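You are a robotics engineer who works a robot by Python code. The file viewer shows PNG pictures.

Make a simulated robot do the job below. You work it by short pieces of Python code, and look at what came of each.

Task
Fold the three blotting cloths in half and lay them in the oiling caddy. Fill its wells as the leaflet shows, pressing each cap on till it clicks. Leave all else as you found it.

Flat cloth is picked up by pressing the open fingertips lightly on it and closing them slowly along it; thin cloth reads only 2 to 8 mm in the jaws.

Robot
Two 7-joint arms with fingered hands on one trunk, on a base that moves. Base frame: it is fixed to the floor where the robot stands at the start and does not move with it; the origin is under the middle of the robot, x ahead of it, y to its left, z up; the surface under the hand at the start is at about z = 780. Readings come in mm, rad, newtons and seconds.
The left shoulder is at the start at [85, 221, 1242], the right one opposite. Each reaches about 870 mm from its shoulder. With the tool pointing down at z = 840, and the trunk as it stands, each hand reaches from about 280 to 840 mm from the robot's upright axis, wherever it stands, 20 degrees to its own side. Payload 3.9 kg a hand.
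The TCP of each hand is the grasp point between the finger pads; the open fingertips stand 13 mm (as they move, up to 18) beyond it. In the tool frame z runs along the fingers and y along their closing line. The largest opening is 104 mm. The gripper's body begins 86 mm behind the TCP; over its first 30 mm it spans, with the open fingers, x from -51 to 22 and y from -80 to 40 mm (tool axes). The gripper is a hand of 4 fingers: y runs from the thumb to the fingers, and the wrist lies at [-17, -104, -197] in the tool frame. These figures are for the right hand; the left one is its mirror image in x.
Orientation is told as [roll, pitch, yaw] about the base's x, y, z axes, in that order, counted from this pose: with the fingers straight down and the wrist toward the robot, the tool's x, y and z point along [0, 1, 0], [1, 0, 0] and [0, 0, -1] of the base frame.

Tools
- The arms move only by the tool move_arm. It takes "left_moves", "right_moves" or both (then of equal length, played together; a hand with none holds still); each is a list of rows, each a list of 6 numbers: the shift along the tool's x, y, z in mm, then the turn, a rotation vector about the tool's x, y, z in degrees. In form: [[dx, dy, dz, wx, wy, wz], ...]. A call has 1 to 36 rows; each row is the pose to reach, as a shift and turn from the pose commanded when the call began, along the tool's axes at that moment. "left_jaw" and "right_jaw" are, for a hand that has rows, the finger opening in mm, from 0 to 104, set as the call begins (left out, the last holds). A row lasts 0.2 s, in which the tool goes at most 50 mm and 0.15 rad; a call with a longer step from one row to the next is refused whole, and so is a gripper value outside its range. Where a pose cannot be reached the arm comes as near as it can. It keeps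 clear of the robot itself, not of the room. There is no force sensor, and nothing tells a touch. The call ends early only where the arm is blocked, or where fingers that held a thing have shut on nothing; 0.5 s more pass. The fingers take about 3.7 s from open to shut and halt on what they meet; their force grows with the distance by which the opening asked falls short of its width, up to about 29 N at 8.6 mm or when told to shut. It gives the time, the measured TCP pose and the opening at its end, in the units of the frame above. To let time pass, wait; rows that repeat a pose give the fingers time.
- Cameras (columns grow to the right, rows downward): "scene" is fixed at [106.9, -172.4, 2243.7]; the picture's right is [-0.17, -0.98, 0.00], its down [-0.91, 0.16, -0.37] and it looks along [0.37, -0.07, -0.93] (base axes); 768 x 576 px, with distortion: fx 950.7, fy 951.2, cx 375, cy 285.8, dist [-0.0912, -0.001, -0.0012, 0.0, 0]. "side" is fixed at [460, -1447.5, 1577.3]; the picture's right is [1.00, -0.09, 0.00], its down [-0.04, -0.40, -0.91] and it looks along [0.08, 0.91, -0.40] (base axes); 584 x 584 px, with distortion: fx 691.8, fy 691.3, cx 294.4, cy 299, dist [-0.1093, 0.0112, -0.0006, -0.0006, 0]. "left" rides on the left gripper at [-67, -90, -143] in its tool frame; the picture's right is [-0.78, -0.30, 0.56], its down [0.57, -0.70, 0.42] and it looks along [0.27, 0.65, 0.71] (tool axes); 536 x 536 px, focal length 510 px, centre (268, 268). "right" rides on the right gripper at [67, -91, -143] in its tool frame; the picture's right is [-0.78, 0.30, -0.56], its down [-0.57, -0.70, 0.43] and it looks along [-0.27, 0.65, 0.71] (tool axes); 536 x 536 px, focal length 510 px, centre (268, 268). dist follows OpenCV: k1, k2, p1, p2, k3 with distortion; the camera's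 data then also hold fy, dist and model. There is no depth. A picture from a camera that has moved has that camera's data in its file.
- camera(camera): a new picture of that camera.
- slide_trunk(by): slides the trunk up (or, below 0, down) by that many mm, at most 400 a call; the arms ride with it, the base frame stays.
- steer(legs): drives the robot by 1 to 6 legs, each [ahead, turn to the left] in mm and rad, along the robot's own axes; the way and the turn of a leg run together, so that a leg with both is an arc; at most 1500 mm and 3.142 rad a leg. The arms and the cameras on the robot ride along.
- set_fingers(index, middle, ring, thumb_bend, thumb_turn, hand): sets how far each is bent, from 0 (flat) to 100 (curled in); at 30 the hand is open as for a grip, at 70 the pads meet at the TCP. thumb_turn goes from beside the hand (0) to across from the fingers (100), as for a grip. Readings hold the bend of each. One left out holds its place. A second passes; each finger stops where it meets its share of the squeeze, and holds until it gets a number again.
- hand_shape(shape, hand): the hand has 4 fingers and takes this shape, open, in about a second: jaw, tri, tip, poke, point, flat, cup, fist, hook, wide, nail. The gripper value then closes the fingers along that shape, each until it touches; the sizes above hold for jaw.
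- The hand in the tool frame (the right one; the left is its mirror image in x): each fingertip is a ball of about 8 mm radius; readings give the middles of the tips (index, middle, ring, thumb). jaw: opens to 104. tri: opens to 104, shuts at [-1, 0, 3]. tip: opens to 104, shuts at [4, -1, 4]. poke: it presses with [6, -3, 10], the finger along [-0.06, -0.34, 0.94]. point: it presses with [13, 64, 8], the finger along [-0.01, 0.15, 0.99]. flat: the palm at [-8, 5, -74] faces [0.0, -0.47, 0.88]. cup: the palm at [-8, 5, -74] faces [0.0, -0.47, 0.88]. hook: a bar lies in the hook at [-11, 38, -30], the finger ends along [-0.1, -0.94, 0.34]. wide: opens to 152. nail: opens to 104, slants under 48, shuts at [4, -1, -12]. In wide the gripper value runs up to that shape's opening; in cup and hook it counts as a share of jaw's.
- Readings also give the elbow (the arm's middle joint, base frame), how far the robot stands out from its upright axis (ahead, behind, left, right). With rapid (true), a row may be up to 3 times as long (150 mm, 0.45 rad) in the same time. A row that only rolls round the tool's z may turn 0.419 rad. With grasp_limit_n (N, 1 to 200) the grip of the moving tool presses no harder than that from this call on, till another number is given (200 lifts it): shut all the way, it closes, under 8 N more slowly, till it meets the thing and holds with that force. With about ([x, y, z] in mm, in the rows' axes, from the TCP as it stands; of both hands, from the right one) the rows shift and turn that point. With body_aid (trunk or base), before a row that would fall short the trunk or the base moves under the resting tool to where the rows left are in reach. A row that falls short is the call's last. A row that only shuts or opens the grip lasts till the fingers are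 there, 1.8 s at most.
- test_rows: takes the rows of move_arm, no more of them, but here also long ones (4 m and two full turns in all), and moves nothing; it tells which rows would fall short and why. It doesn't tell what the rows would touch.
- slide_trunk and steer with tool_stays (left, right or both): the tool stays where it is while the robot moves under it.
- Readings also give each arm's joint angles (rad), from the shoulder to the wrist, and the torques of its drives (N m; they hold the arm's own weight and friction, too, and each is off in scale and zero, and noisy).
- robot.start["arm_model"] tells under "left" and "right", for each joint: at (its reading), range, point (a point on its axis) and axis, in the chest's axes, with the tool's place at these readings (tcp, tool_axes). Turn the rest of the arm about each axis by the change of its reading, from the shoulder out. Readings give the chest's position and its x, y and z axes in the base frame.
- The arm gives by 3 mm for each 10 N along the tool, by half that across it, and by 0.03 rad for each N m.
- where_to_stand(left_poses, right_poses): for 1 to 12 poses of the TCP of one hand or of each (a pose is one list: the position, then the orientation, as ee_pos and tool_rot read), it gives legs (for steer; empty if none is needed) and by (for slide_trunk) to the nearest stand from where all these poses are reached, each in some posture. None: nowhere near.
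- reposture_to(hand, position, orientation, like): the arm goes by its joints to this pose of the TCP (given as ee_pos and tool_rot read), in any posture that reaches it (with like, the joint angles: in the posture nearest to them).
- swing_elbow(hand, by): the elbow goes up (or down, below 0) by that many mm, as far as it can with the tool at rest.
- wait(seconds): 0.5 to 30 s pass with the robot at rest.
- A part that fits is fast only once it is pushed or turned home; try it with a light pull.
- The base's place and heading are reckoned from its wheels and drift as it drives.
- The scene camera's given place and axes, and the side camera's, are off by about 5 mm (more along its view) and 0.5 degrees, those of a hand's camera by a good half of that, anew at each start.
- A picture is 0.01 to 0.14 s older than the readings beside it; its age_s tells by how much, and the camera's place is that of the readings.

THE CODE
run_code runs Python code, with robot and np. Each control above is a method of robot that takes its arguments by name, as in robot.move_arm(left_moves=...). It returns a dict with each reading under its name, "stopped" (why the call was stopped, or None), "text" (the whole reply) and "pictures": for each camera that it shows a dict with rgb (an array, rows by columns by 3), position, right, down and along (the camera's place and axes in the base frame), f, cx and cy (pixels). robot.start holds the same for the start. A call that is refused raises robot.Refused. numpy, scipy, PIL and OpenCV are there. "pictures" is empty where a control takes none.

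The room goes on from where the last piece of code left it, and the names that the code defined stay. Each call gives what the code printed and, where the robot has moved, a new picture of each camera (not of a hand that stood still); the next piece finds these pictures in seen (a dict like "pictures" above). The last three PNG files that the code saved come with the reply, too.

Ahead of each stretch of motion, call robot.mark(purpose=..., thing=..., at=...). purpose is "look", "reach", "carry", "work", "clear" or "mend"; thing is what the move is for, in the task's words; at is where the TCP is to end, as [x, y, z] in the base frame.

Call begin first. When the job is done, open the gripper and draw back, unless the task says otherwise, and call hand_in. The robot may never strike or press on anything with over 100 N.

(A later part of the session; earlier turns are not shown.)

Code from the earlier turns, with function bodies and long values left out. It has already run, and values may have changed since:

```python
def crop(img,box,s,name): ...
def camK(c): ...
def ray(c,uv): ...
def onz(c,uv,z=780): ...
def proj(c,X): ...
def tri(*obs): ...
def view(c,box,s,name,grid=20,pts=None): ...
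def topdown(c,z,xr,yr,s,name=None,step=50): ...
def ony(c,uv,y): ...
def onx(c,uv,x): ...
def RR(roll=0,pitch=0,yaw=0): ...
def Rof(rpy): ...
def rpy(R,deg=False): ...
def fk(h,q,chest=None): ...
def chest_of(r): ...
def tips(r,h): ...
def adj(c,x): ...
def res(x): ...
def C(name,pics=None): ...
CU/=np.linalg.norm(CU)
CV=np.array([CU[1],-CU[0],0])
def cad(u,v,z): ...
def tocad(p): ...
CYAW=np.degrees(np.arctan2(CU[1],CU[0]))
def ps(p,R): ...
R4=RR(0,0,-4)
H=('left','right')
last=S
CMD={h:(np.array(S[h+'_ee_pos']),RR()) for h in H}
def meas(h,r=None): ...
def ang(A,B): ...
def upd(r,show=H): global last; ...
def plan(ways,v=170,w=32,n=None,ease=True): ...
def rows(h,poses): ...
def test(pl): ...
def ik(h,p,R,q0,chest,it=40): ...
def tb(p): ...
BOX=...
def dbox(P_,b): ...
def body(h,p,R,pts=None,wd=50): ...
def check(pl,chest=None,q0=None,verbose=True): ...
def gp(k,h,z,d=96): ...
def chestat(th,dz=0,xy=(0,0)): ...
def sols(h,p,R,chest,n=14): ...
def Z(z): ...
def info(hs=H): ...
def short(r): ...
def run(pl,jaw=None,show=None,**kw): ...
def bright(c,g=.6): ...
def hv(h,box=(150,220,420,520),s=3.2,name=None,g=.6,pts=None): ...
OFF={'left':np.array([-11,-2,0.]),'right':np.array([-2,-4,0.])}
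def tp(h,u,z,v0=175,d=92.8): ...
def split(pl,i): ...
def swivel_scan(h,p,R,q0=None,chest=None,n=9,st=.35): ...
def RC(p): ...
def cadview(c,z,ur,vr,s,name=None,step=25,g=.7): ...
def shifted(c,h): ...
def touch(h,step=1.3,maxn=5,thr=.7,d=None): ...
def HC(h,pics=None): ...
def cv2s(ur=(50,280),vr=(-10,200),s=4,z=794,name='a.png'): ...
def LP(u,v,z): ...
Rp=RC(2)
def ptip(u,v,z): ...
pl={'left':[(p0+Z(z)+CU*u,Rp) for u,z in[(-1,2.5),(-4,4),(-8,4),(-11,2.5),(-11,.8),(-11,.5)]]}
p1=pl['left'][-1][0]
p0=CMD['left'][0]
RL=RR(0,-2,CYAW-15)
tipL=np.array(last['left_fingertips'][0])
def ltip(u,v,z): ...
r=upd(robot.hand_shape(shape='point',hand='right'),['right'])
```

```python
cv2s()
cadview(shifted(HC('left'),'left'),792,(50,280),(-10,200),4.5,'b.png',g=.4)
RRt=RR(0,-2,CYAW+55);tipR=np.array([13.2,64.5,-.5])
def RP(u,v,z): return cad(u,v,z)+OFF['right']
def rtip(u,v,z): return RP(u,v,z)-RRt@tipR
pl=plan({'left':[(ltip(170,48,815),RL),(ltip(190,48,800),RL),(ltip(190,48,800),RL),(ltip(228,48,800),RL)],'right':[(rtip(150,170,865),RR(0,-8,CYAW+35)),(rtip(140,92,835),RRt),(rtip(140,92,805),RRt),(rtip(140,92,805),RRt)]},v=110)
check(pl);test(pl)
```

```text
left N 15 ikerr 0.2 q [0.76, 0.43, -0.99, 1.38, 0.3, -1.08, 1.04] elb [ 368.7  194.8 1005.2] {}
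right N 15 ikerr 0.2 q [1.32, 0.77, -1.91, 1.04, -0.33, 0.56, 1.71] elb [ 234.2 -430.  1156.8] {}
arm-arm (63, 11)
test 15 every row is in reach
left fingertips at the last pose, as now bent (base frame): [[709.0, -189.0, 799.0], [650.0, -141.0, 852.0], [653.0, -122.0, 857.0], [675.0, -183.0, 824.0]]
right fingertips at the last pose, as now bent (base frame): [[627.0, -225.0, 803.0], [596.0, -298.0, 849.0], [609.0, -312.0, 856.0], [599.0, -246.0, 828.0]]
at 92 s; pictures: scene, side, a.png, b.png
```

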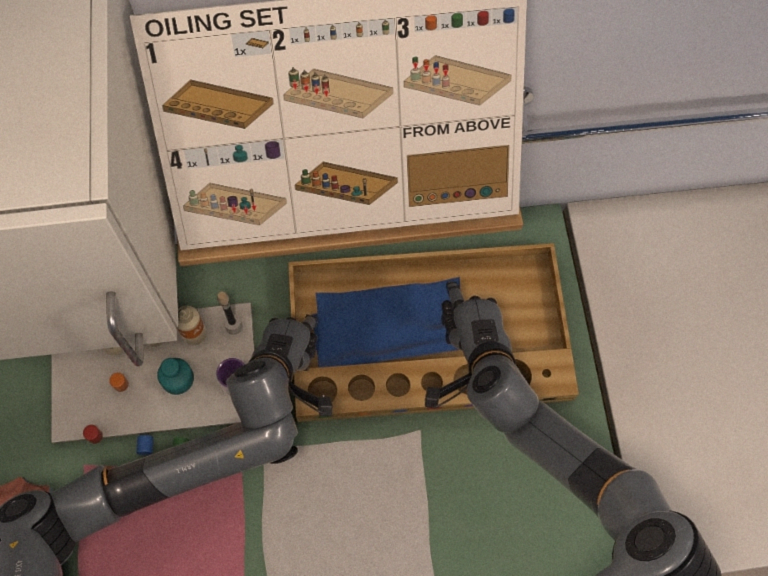

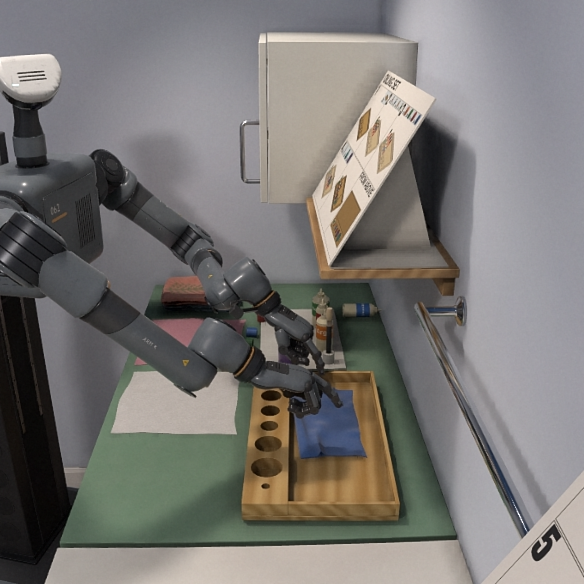

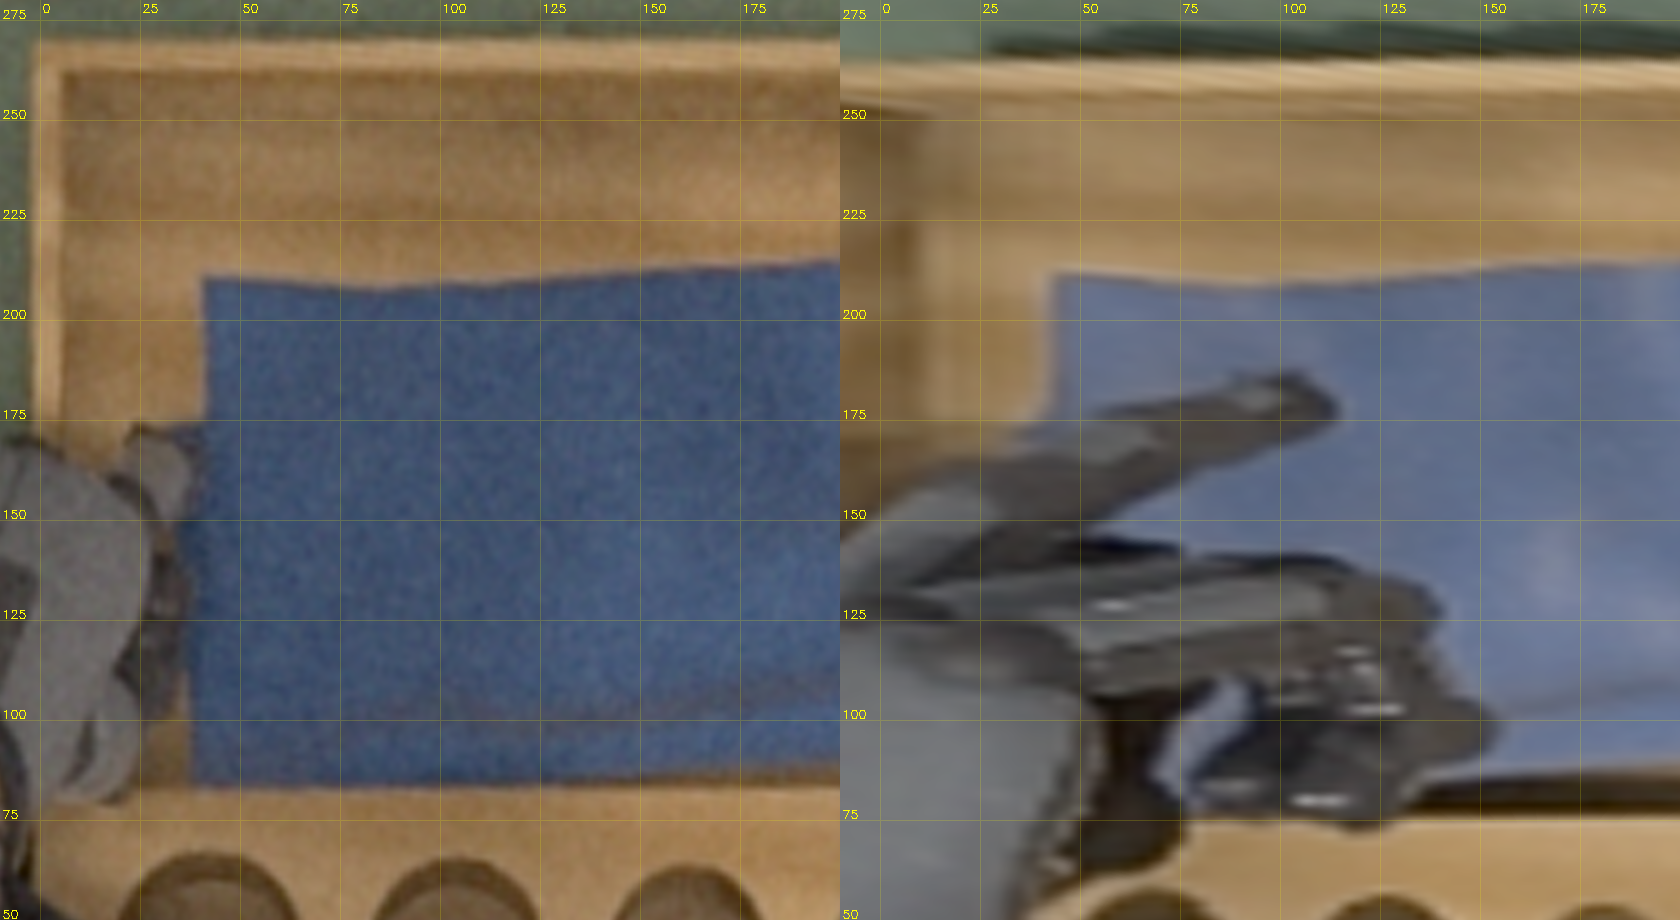

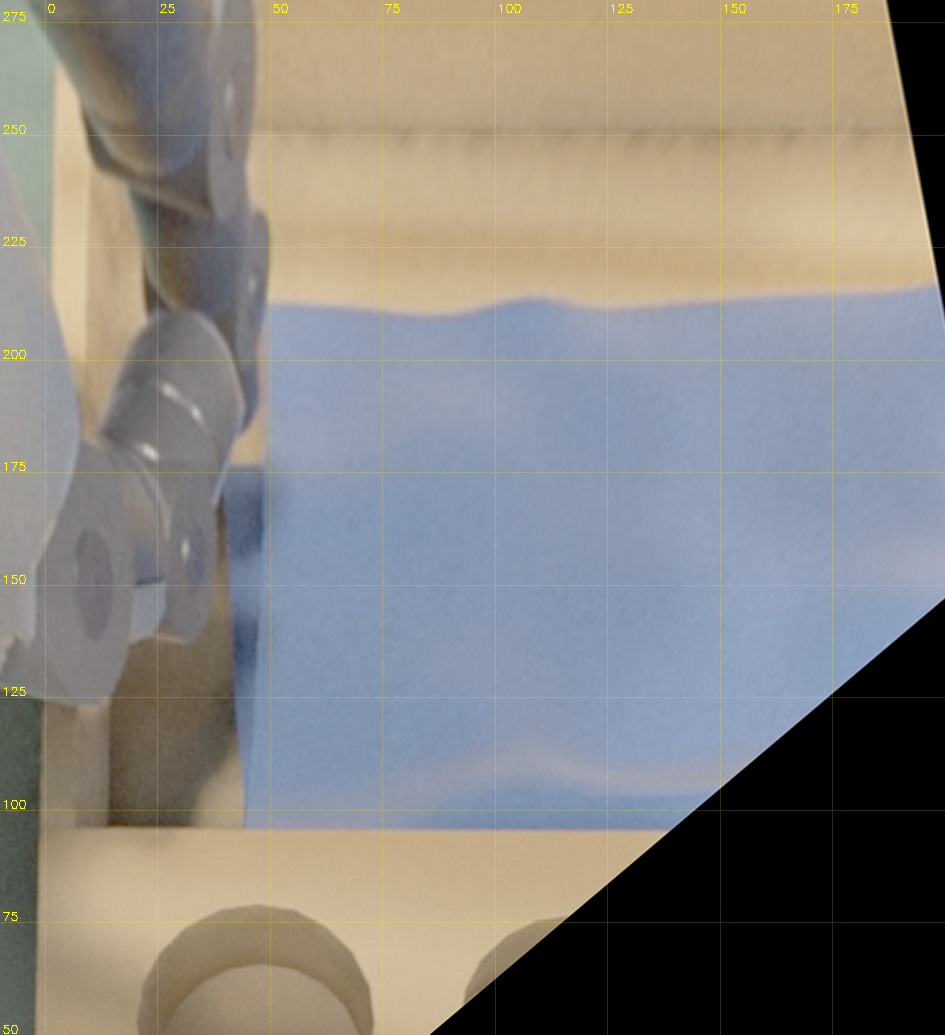

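```python
pl=plan({'left':[(ltip(168,43,815),RL),(ltip(170,43,803.5),RL)],'right':[(rtip(150,200,870),RR(0,-8,CYAW+30)),(rtip(142,130,850),RR(0,-3,CYAW+50))]},v=110)
r=run(pl);print(tips(r,'left')[0])
ok=touch('left',1.5,4)
p0=CMD['left'][0]
pl=plan({'left':[(p0+CU*18+CV*3,RL),(p0+CU*22+CV*4,RL)],'right':[(rtip(138,84,828),RRt),(rtip(137,82,812),RRt)]},v=55)
r=run(pl);print(tips(r,'left')[0],tips(r,'right')[0])
ok=touch('right',1.6,6)
```

```text
t=95.0 left [ 597.7 -144.4  800.4] [ -0.1  -1.9 -20.2] w 96.1 err [ 0.4 -0.5 -1.2] 0.2 elb [352.1, 225.9, 989.9]
t=95.0 right [ 592.7 -322.1  844.4] [ 0.  -3.1 44.5] w 96.1 err [-0.6 -1.5 -2.8] 0.16 elb [215.0, -452.9, 1190.1]
[ 652.5 -177.4  802.2]
left z [ 596.6 -144.5  798.8] give -0.1 [30.0, 100.0, 100.0, 100.0, 87.0] [14.17, 0.39, 6.89, 6.48, -1.33, 0.3, 0.04]
left z [ 596.9 -144.5  797.5] give 0.1 [30.0, 100.0, 100.0, 100.0, 87.0] [14.04, 0.07, 6.01, 5.18, -1.23, 0.41, 0.07]
left z [ 596.9 -144.8  797.1] give 1.2 [28.0, 100.0, 100.0, 100.0, 87.0] [13.03, -0.33, 5.21, 5.17, -0.87, 0.22, 0.01]
t=98.9 left [ 618.4 -149.9  796.8] [ -0.2  -2.1 -20.2] w 96.1 err [-0.4  0.  -0.3] 0.28 elb [358.1, 213.9, 994.0]
t=98.9 right [ 592.  -273.4  806.9] [-0.2 -2.  49.4] w 96.1 err [-0.8 -1.  -2.3] 0.35 elb [234.9, -430.9, 1167.0]
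[ 672.9 -184.   799.5] [ 623.2 -217.2  808.9]
right z [ 591.8 -273.   805. ] give -0.3 [29.0, 100.0, 100.0, 100.0, 88.0] [27.59, 5.12, 7.89, -3.6, 0.91, -0.08, 0.08]
right z [ 592.  -273.   803.8] give 0.1 [29.0, 100.0, 100.0, 100.0, 88.0] [27.19, 5.79, 7.92, -2.88, 0.77, -0.09, 0.12]
right z [ 592.  -273.3  802.9] give 0.8 [29.0, 100.0, 100.0, 100.0, 88.0] [25.66, 5.43, 7.09, -2.61, 0.65, -0.02, 0.07]
at 101 s; pictures: scene, right, left, side
```

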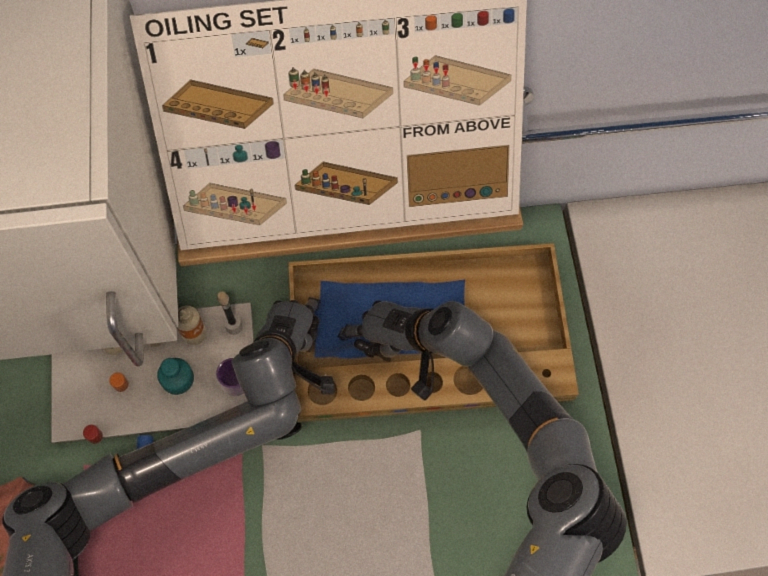

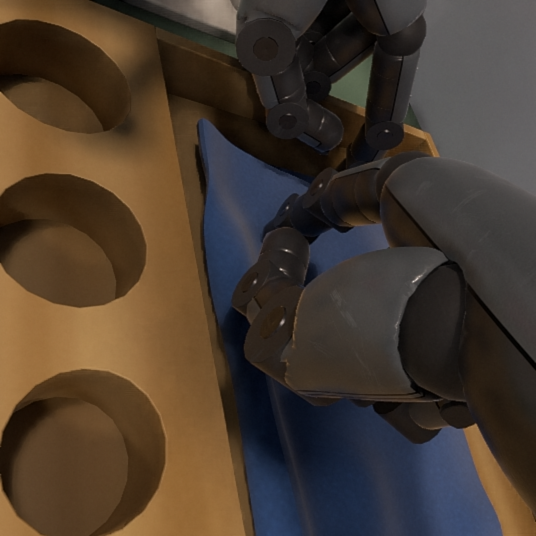

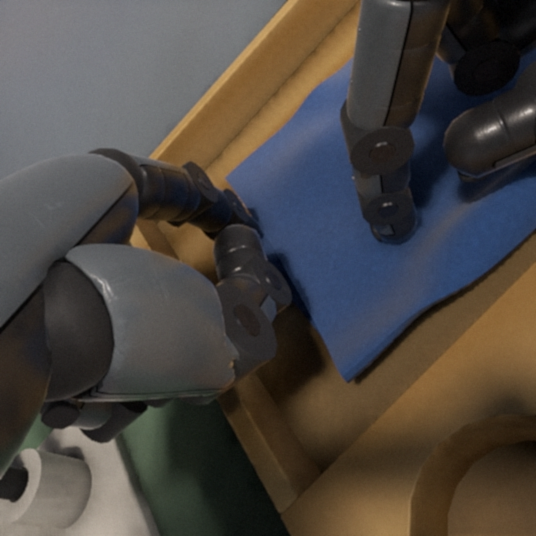

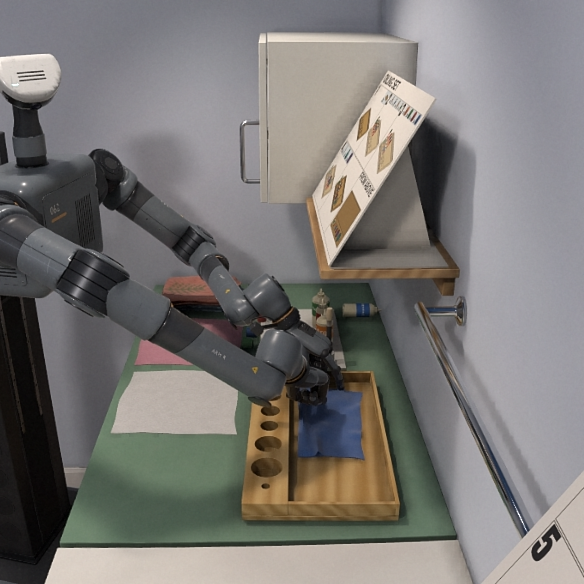

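```python
p0=CMD['left'][0]-Z(.8);p1=CMD['right'][0]+Z(.3)
pl=plan({'left':[(p0+CU*2,RL),(p0+CU*36+CV*3,RL)],'right':[(p1,RRt),(p1,RRt)]},v=25)
r=run(pl);print(tips(r,'left')[0],tips(r,'right')[0])
```

```text
t=103.1 left [ 653.1 -157.1  796.3] [ -0.2  -2.2 -20.3] w 96.1 err [-1.3 -0.8 -0. ] 0.3 elb [368.1, 192.0, 1004.1]
t=103.1 right [ 591.7 -273.   802.9] [-0.2 -2.2 49.4] w 96.1 err [-1.1 -0.6 -1.8] 0.39 elb [235.1, -430.0, 1162.9]
[ 708.4 -191.7  799.5] [ 621.4 -217.9  805.4]
at 103 s; pictures: scene, left, side
```

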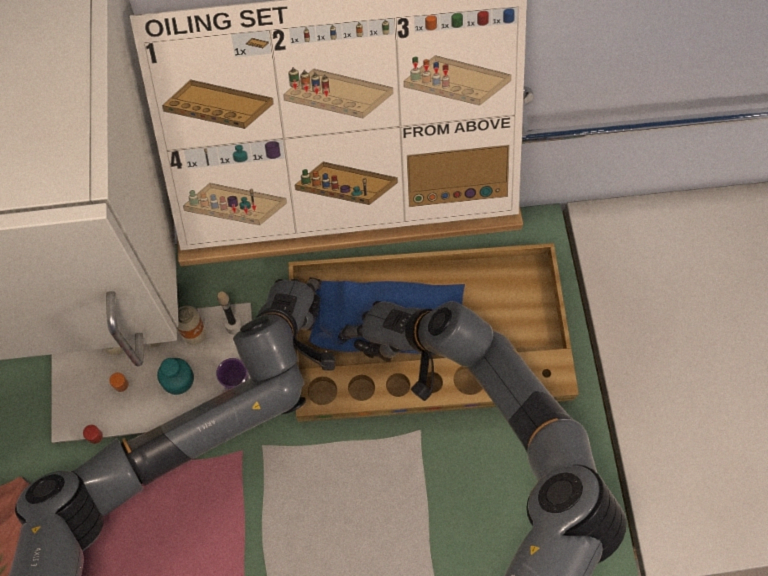

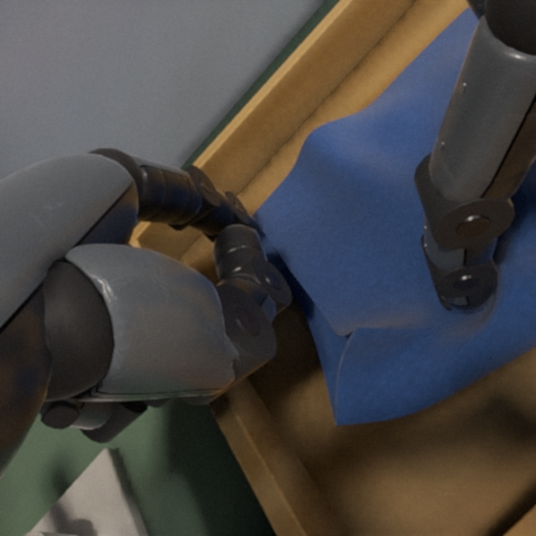

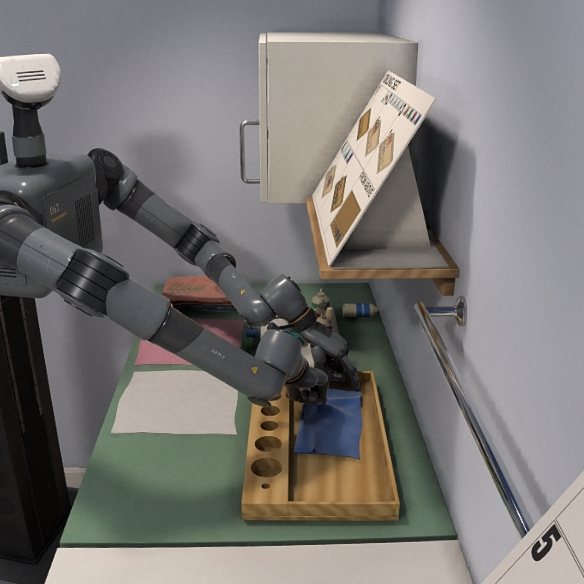

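```python
cv2s()
view(bright(seen['left'],.4),(180,140,500,500),3,'b.png',20,proj(HC('left'),tips(last,'left')))
```

```text
at 103 s; pictures: a.png, b.png
```

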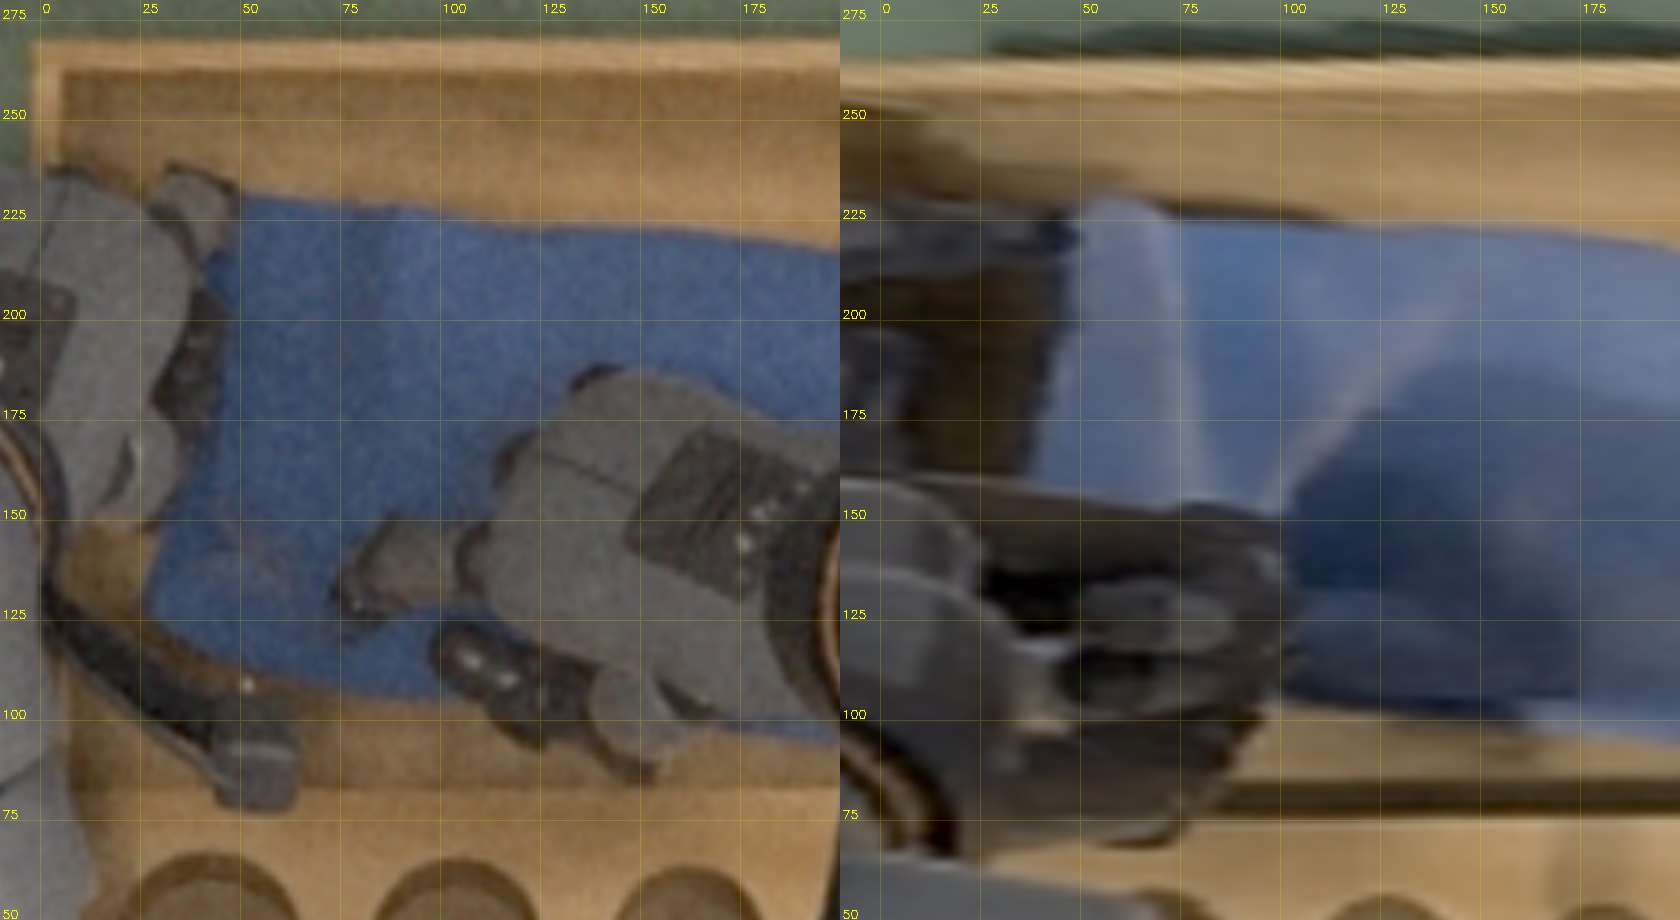

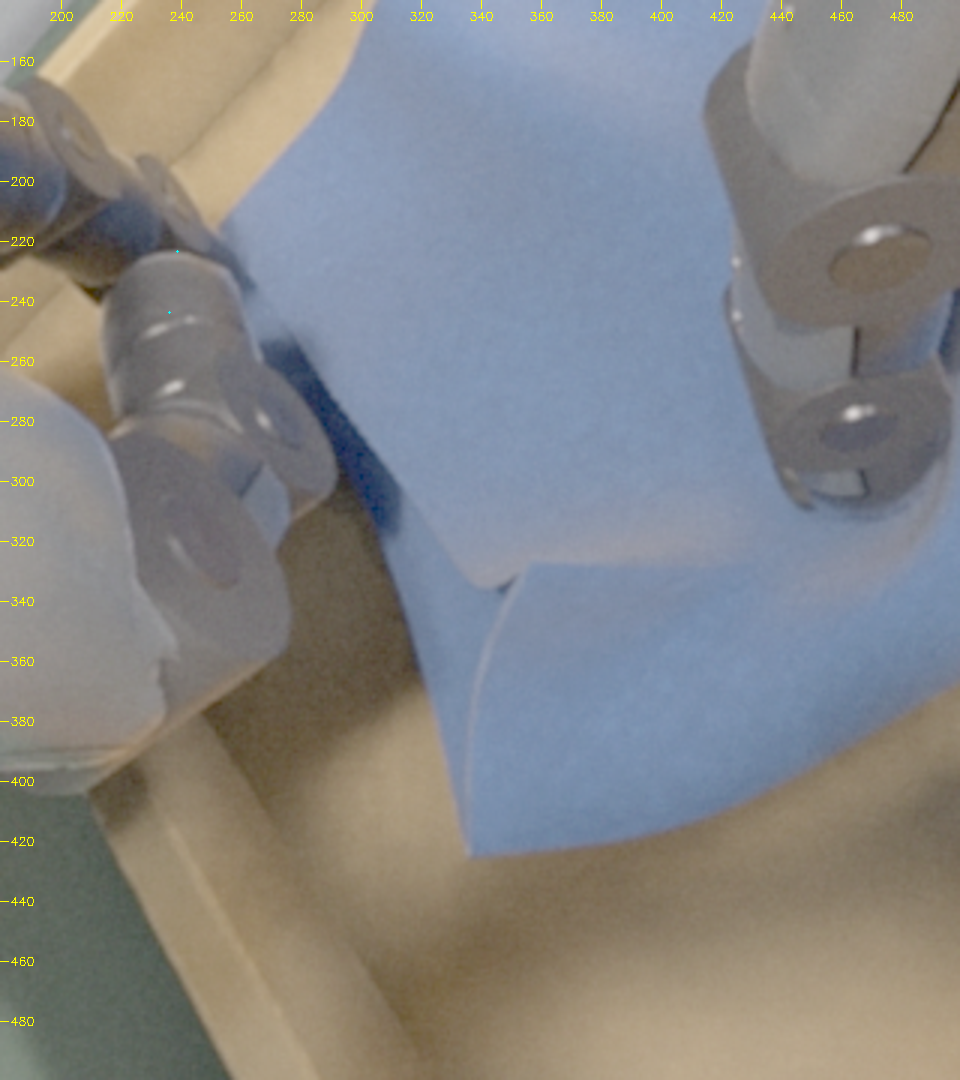

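```python
c=HC('left')
print([tocad(onz(c,u,z)-OFF['left']) for u,z in[((337,425),793),((355,328),812),((342,335),795),((253,212),793)]],tocad(tips(last,'right')[0]-OFF['right']))
p1=CMD['right'][0]
pl=plan({'right':[(p1+Z(16)+CU*4,RRt),(p1+Z(16)+CU*20-CV*22,RRt),(p1+Z(2.2)+CU*17-CV*27,RRt)]},v=50)
check(pl);test(pl)
r=run(pl)
```

```text
[array([135.2,  30.7, 793. ]), array([141.8,  56.1, 812. ]), array([154.9,  50.8, 795. ]), array([233.6,  59.9, 793. ])] [134.3  85.5 805.4]
right N 8 ikerr 0.3 q [1.37, 0.68, -1.96, 1.0, -0.28, 0.54, 1.75] elb [ 252.8 -406.9 1159.8] {}
arm-arm (31, 6)
test 8 every row is in reach
right fingertips at the last pose, as now bent (base frame): [[642.0, -193.0, 807.0], [614.0, -262.0, 860.0], [627.0, -277.0, 865.0], [617.0, -214.0, 831.0]]
t=105.3 right [ 611.8 -248.4  804.8] [-0.2 -2.  49.4] w 96.1 err [-0.4 -1.3 -2.1] 0.35 elb [253.1, -407.9, 1159.2]
at 105 s; pictures: scene, right, left, side
```

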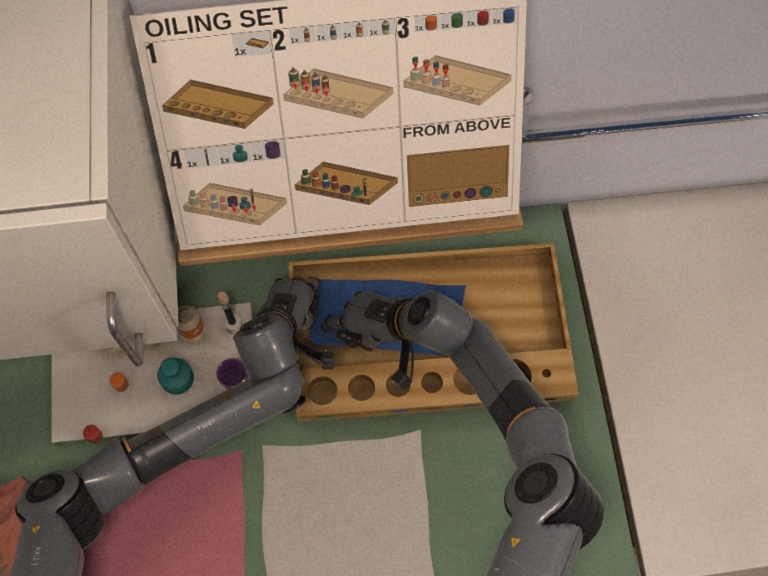

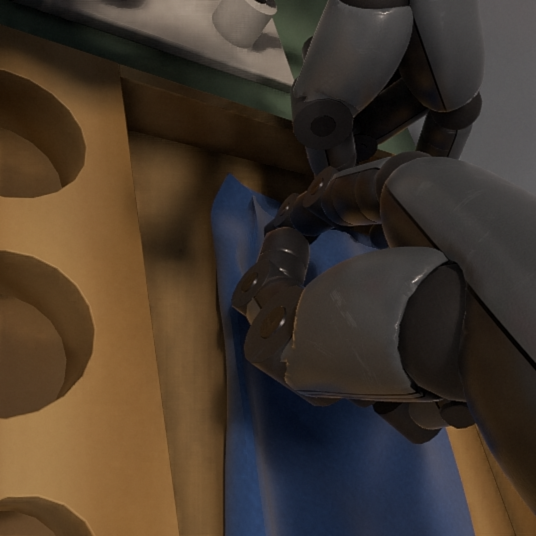

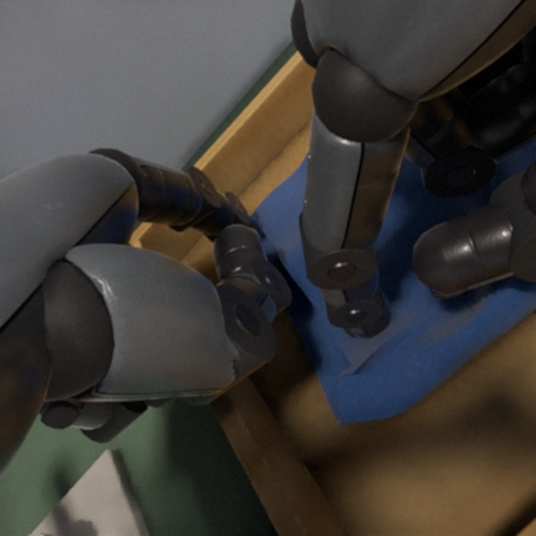

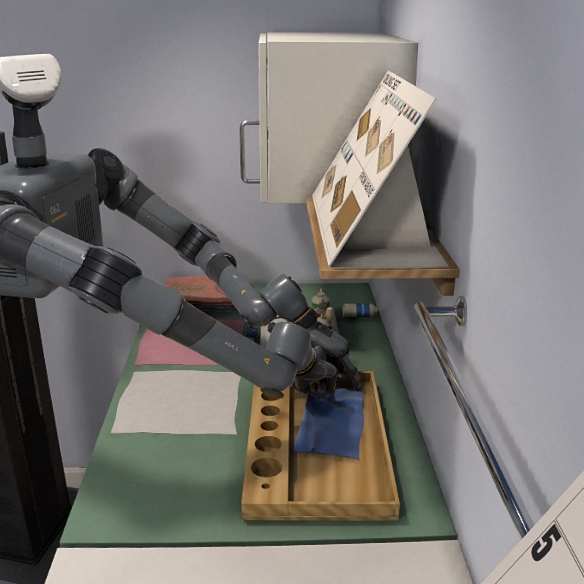

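```python
p1=CMD['right'][0]
pl=plan({'right':[(p1-CU*26-CV*8+Z(.5),RRt),(p1-CU*34-CV*9+Z(8),RRt),(p1-CU*34+CV*10+Z(36),RRt)]},v=35)
r=run(pl)
```

```text
t=108.4 right [ 577.1 -254.9  840.4] [-0.2 -2.1 49.5] w 96.1 err [-0.3 -1.  -2.5] 0.26 elb [227.9, -441.0, 1199.9]
at 108 s; pictures: scene, right, left, side
```

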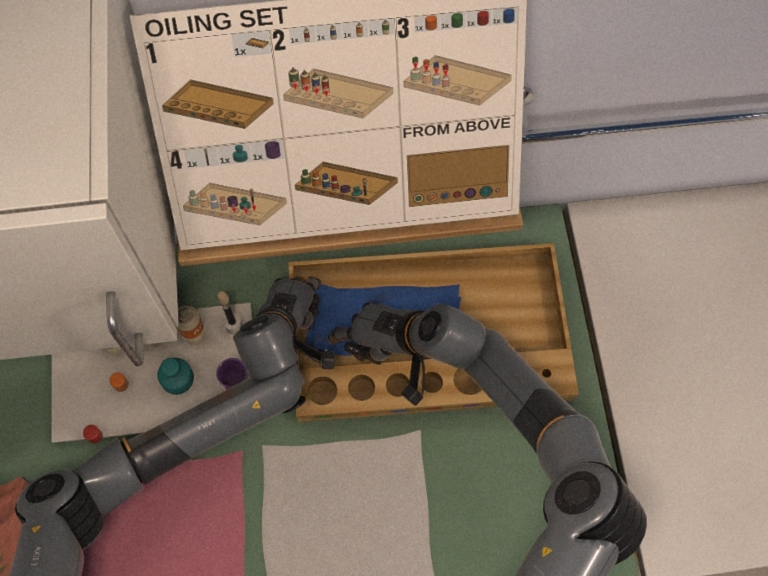

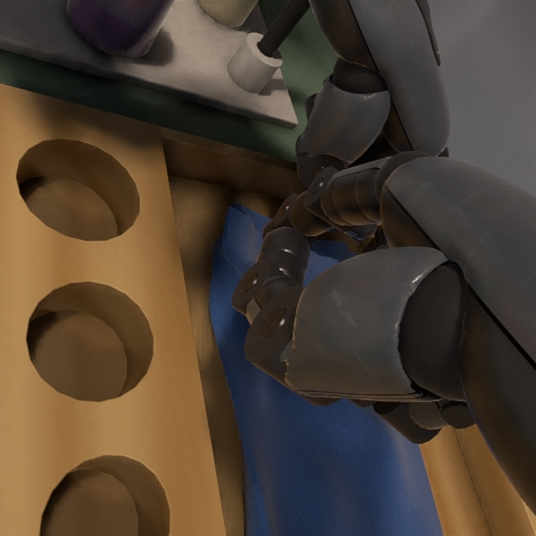

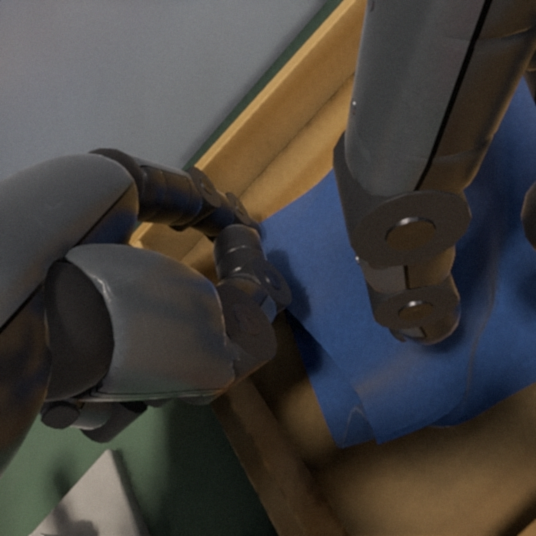

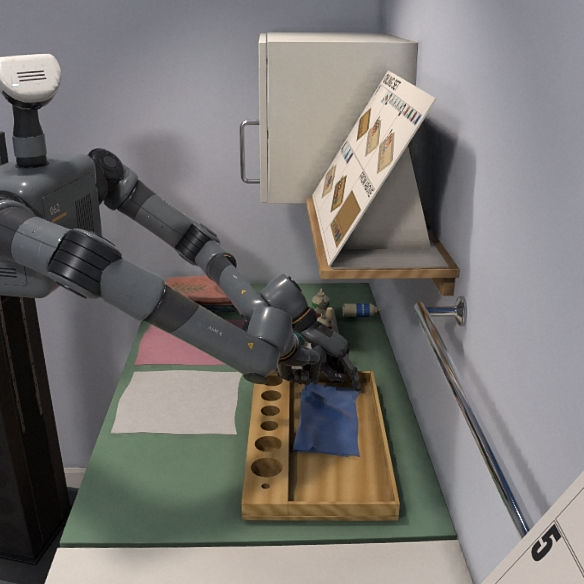

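```python
ch=chest_of(last);ch2=(ch[0]+Z(100),ch[1])
pl={h:[(CMD[h][0]+Z(100),CMD[h][1])] for h in H};q=check(pl,ch2)
swivel_scan('right',*pl['right'][0],chest=ch2,n=7,st=.4)
```

```text
left N 1 ikerr 0.0 q [0.77, 0.43, -0.99, 1.36, 0.3, -1.07, 1.04] elb [ 368.5  192.4 1105. ] {'cabinet': (40, 0), 'shelf': (40, 0)}
right N 1 ikerr 0.0 q [1.46, 0.86, -1.99, 1.27, -0.35, 0.47, 1.83] elb [ 228.6 -440.4 1301.5] {'shelf': (34, 0)}
arm-arm (25, 0)
-6 [ 267. -375. 1380.] [1.8, 0.7, -2.6, 1.5, 0.9, 0.4, 1.0] 0.2 {'shelf': 34}
-5 [ 267. -375. 1380.] [1.8, 0.7, -2.6, 1.5, 0.9, 0.4, 1.0] 0.2 {'shelf': 34}
-4 [ 265. -380. 1377.] [1.8, 0.7, -2.5, 1.5, 0.8, 0.4, 1.0] 0.1 {'shelf': 34}
-3 [ 254. -402. 1360.] [1.7, 0.7, -2.4, 1.4, 0.5, 0.4, 1.2] 0.1 {'shelf': 34}
-2 [ 245. -418. 1342.] [1.7, 0.8, -2.3, 1.4, 0.2, 0.4, 1.4] 0.1 {'shelf': 34}
-1 [ 237. -430. 1323.] [1.6, 0.8, -2.2, 1.3, -0.1, 0.4, 1.6] 0.1 {'shelf': 34}
0 [ 229. -440. 1301.] [1.5, 0.9, -2.0, 1.3, -0.3, 0.5, 1.8] 0.0 {'shelf': 34}
1 [ 220. -448. 1277.] [1.3, 0.9, -1.8, 1.2, -0.6, 0.5, 2.0] 0.1 {'shelf': 34}
2 [ 210. -452. 1250.] [1.2, 0.9, -1.6, 1.2, -0.9, 0.6, 2.1] 0.1 {'shelf': 34}
3 [ 201. -451. 1219.] [1.1, 0.8, -1.3, 1.2, -1.1, 0.7, 2.2] 0.1 {'shelf': 34}
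4 [ 193. -444. 1187.] [0.9, 0.8, -1.1, 1.1, -1.3, 0.9, 2.2] 0.1 {'shelf': 34}
5 [ 186. -429. 1154.] [0.8, 0.7, -0.8, 1.1, -1.6, 1.0, 2.2] 0.1 {'shelf': 34}
6 [ 181. -407. 1122.] [0.7, 0.6, -0.5, 1.1, -1.8, 1.1, 2.2] 0.1 {'shelf': 34}
at 108 s; pictures: none, as the robot has not moved
```

```python
robot.mark(purpose='clear',thing='blue blotting cloth',at=[float(a) for a in CMD['left'][0]+Z(100)])
z0=last['chest position'][2]
r=robot.slide_trunk(by=100)
for h in H: CMD[h]=(CMD[h][0]+Z(r['chest position'][2]-z0),CMD[h][1])
upd(r);print(r['chest position'])
upd(robot.hand_shape(shape='jaw',hand='left'),[]);upd(robot.hand_shape(shape='jaw',hand='right'))
pl=plan({'left':[(np.array([520,-120,900.]),RR(0,-6,-12)),(gp('white','left',850),R4)]},v=170);check(pl);test(pl)
def jpath(h,q1,n=12):
    q0=np.array(last[h+'_joint angles']);ch=chest_of(last)
    for s in np.linspace(0,1,n):
        p,T,pts,_=fk(h,q0+(np.array(q1)-q0)*s,ch);B=body(h,p,T,pts)
        print(p.round(),rpy(T,True).round(),pts[3].round(),{k:int((dbox(B[:,:3],b)-B[:,3]).min()) for k,b in BOX.items() if (dbox(B[:,:3],b)-B[:,3]).min()<60})
qr,e,_=ik('right',gp('white','right',890),R4,[-0.2,0.4,-0.6,2.0,0,-1.0,0.4],chest_of(last));print(qr.round(2).tolist(),e);jpath('right',qr)
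```

```text
t=110.2 left [ 654.2 -156.5  893.7] [ -0.1  -1.7 -20.2] w 96.1 err [-0.2 -0.2 -2.2] 0.36 elb [369.9, 192.3, 1106.0]
t=110.2 right [ 577.7 -255.   939.5] [-0.2 -2.  49.5] w 96.1 err [ 0.3 -1.1 -3. ] 0.27 elb [227.1, -441.8, 1296.9]
[0.7, -0.5, 1284.4]
t=112.2 left [ 654.1 -156.5  894.4] [ -0.1  -1.8 -20.2] w 103.5 err [-0.3 -0.2 -1.5] 0.24 elb [369.8, 193.0, 1106.0]
t=112.2 right [ 577.4 -254.7  940.3] [-0.2 -2.  49.5] w 97.3 err [-0.  -0.8 -2.2] 0.27 elb [226.9, -442.1, 1297.9]
left N 12 ikerr 0.2 q [0.17, 0.54, -1.31, 2.1, -0.36, -1.63, 1.59] elb [ 223.   292.7 1026.5] {'cabinet': (43, 0), 'shelf': (49, 0)}
arm-arm (34, 0)
test 12 every row is in reach
left fingertips at the last pose, as now bent (base frame): [[399.0, -93.0, 846.0], [400.0, -70.0, 845.0], [402.0, -46.0, 849.0], [281.0, -72.0, 848.0]]
[-0.38, 0.49, -0.53, 2.35, -0.03, -1.17, 0.42] 0.0005068719719208297
[ 578. -255.  941.] [-0. -2. 49.] [ 228. -442. 1298.] {'shelf': 35}
[ 558. -188.  908.] [ 1. -9. 51.] [ 221. -443. 1254.] {}
[ 539. -130.  893.] [  2. -16.  50.] [ 208. -442. 1211.] {}
[523. -87. 891.] [  3. -22.  47.] [ 188. -439. 1171.] {}
[510. -60. 898.] [  4. -26.  41.] [ 162. -433. 1133.] {}
[501. -52. 908.] [  6. -28.  35.] [ 131. -425. 1100.] {}
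[493. -61. 916.] [  7. -28.  27.] [  95. -414. 1073.] {}
[481. -87. 920.] [  7. -26.  19.] [  55. -400. 1051.] {}
[ 461. -124.  917.] [  7. -21.  12.] [  13. -384. 1036.] {}
[ 430. -170.  910.] [  6. -16.   6.] [ -31. -366. 1028.] {}
[ 386. -220.  899.] [ 3. -8.  1.] [ -75. -345. 1027.] {}
[ 328. -268.  890.] [-0. -0. -4.] [-118. -322. 1034.] {}
at 112 s; pictures: scene, right, left, side
```

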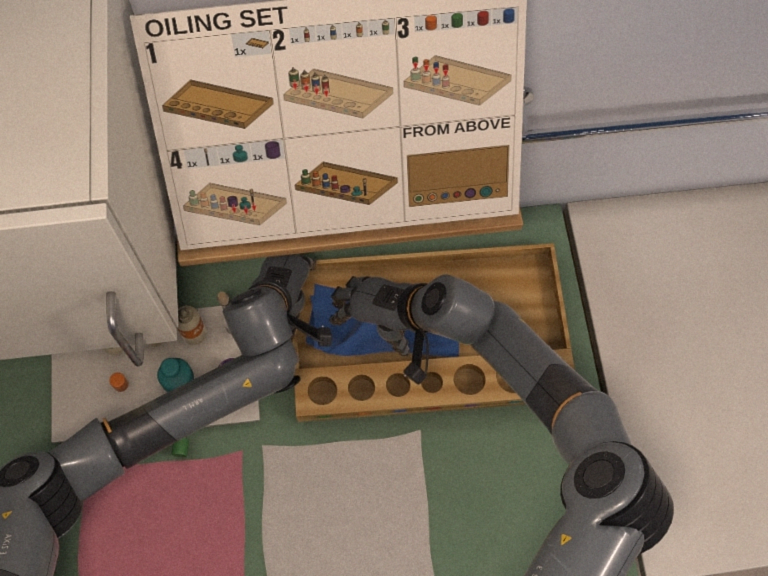

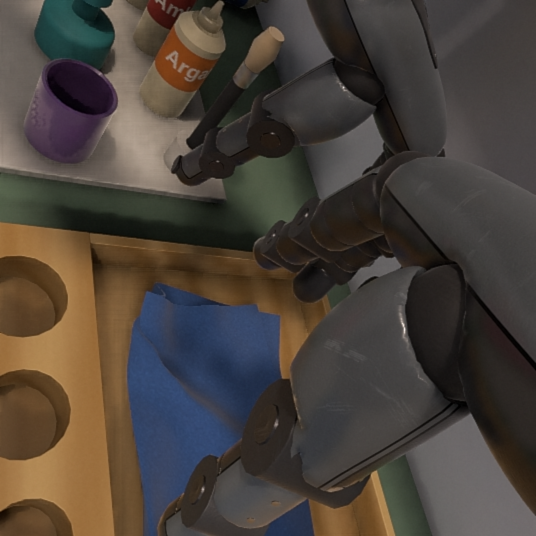

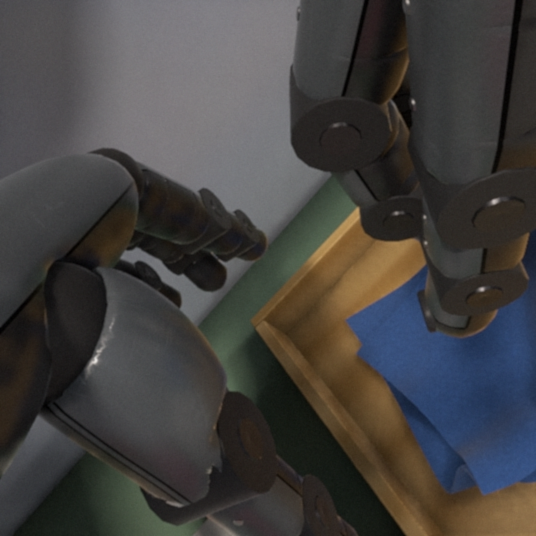

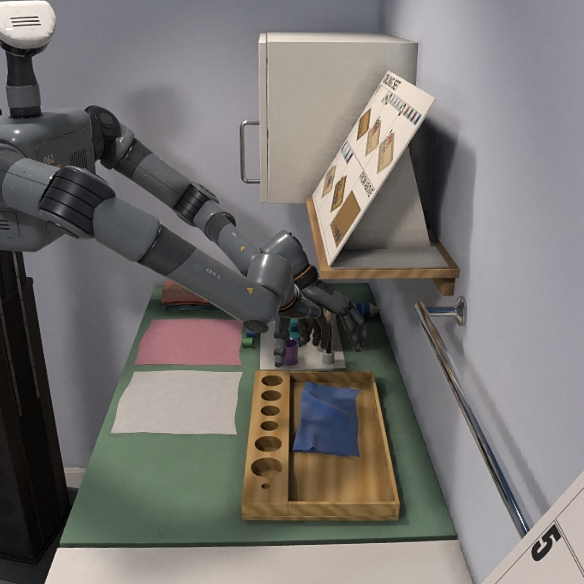

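```python
P4=dict(seen);r4=dict(last)
pl=plan({'left':[(np.array([560,-140,900.]),RR(0,-3,-14)),(np.array([440,-85,890.]),R4)],'right':[(np.array([520,-290,925.]),RR(0,-2,24)),(np.array([435,-285,895.]),R4)]},v=170);q=check(pl);test(pl)
swivel_scan('right',*pl['right'][-1],q0=q['right'],n=9,st=.45)
cv2s(vr=(-10,350),s=3.4)
```

```text
left N 11 ikerr 0.1 q [0.33, 0.55, -1.12, 2.06, -0.12, -1.61, 1.46] elb [ 274.8  277.8 1044. ] {'cabinet': (41, 0), 'shelf': (45, 0)}
right N 11 ikerr 0.2 q [1.76, 0.97, -2.57, 2.07, -0.03, -0.61, 2.38] elb [ 205.9 -448.7 1377.4] {'shelf': (41, 0)}
arm-arm (22, 9)
test 11 every row is in reach
left fingertips at the last pose, as now bent (base frame): [[498.0, -102.0, 886.0], [499.0, -79.0, 885.0], [501.0, -55.0, 889.0], [380.0, -81.0, 888.0]]
right fingertips at the last pose, as now bent (base frame): [[490.0, -278.0, 889.0], [492.0, -301.0, 889.0], [485.0, -324.0, 892.0], [375.0, -281.0, 891.0]]
-8 [ 206. -449. 1377.] [1.8, 1.0, -2.6, 2.1, -0.0, -0.6, 2.4] 0.1 {}
-7 [ 206. -449. 1377.] [1.8, 1.0, -2.6, 2.1, -0.0, -0.6, 2.4] 0.1 {}
-6 [ 206. -449. 1377.] [1.8, 1.0, -2.6, 2.1, -0.0, -0.6, 2.4] 0.1 {}
-5 [ 206. -449. 1377.] [1.8, 1.0, -2.6, 2.1, -0.0, -0.6, 2.4] 0.1 {}
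-4 [ 206. -449. 1377.] [1.8, 1.0, -2.6, 2.1, -0.0, -0.6, 2.4] 0.1 {}
-3 [ 206. -449. 1377.] [1.8, 1.0, -2.6, 2.1, -0.0, -0.6, 2.4] 0.1 {}
-2 [ 206. -449. 1377.] [1.8, 1.0, -2.6, 2.1, -0.0, -0.6, 2.4] 0.1 {}
-1 [ 206. -449. 1377.] [1.8, 1.0, -2.6, 2.1, -0.0, -0.6, 2.4] 0.1 {}
0 [ 206. -449. 1377.] [1.8, 1.0, -2.6, 2.1, -0.0, -0.6, 2.4] 0.2 {}
1 [ 176. -479. 1343.] [1.6, 1.1, -2.4, 2.1, 0.1, -0.7, 2.1] 0.0 {}
2 [ 146. -499. 1306.] [1.4, 1.2, -2.1, 2.1, 0.2, -0.7, 1.9] 0.2 {}
3 [ 118. -509. 1267.] [1.1, 1.2, -1.8, 2.1, 0.2, -0.8, 1.6] 0.2 {}
4 [  91. -510. 1226.] [0.8, 1.2, -1.5, 2.1, 0.3, -0.9, 1.5] 0.2 {}
5 [  63. -502. 1181.] [0.6, 1.1, -1.2, 2.1, 0.3, -0.9, 1.3] 0.2 {}
6 [  36. -479. 1130.] [0.3, 1.0, -1.0, 2.1, 0.3, -1.0, 1.0] 0.0 {}
7 [  12. -437. 1076.] [0.2, 0.8, -0.7, 2.1, 0.2, -1.1, 0.8] 0.0 {}
8 [  -4. -374. 1030.] [0.0, 0.5, -0.6, 2.1, 0.2, -1.2, 0.5] 0.0 {}
at 112 s; pictures: scene, side, a.png
```

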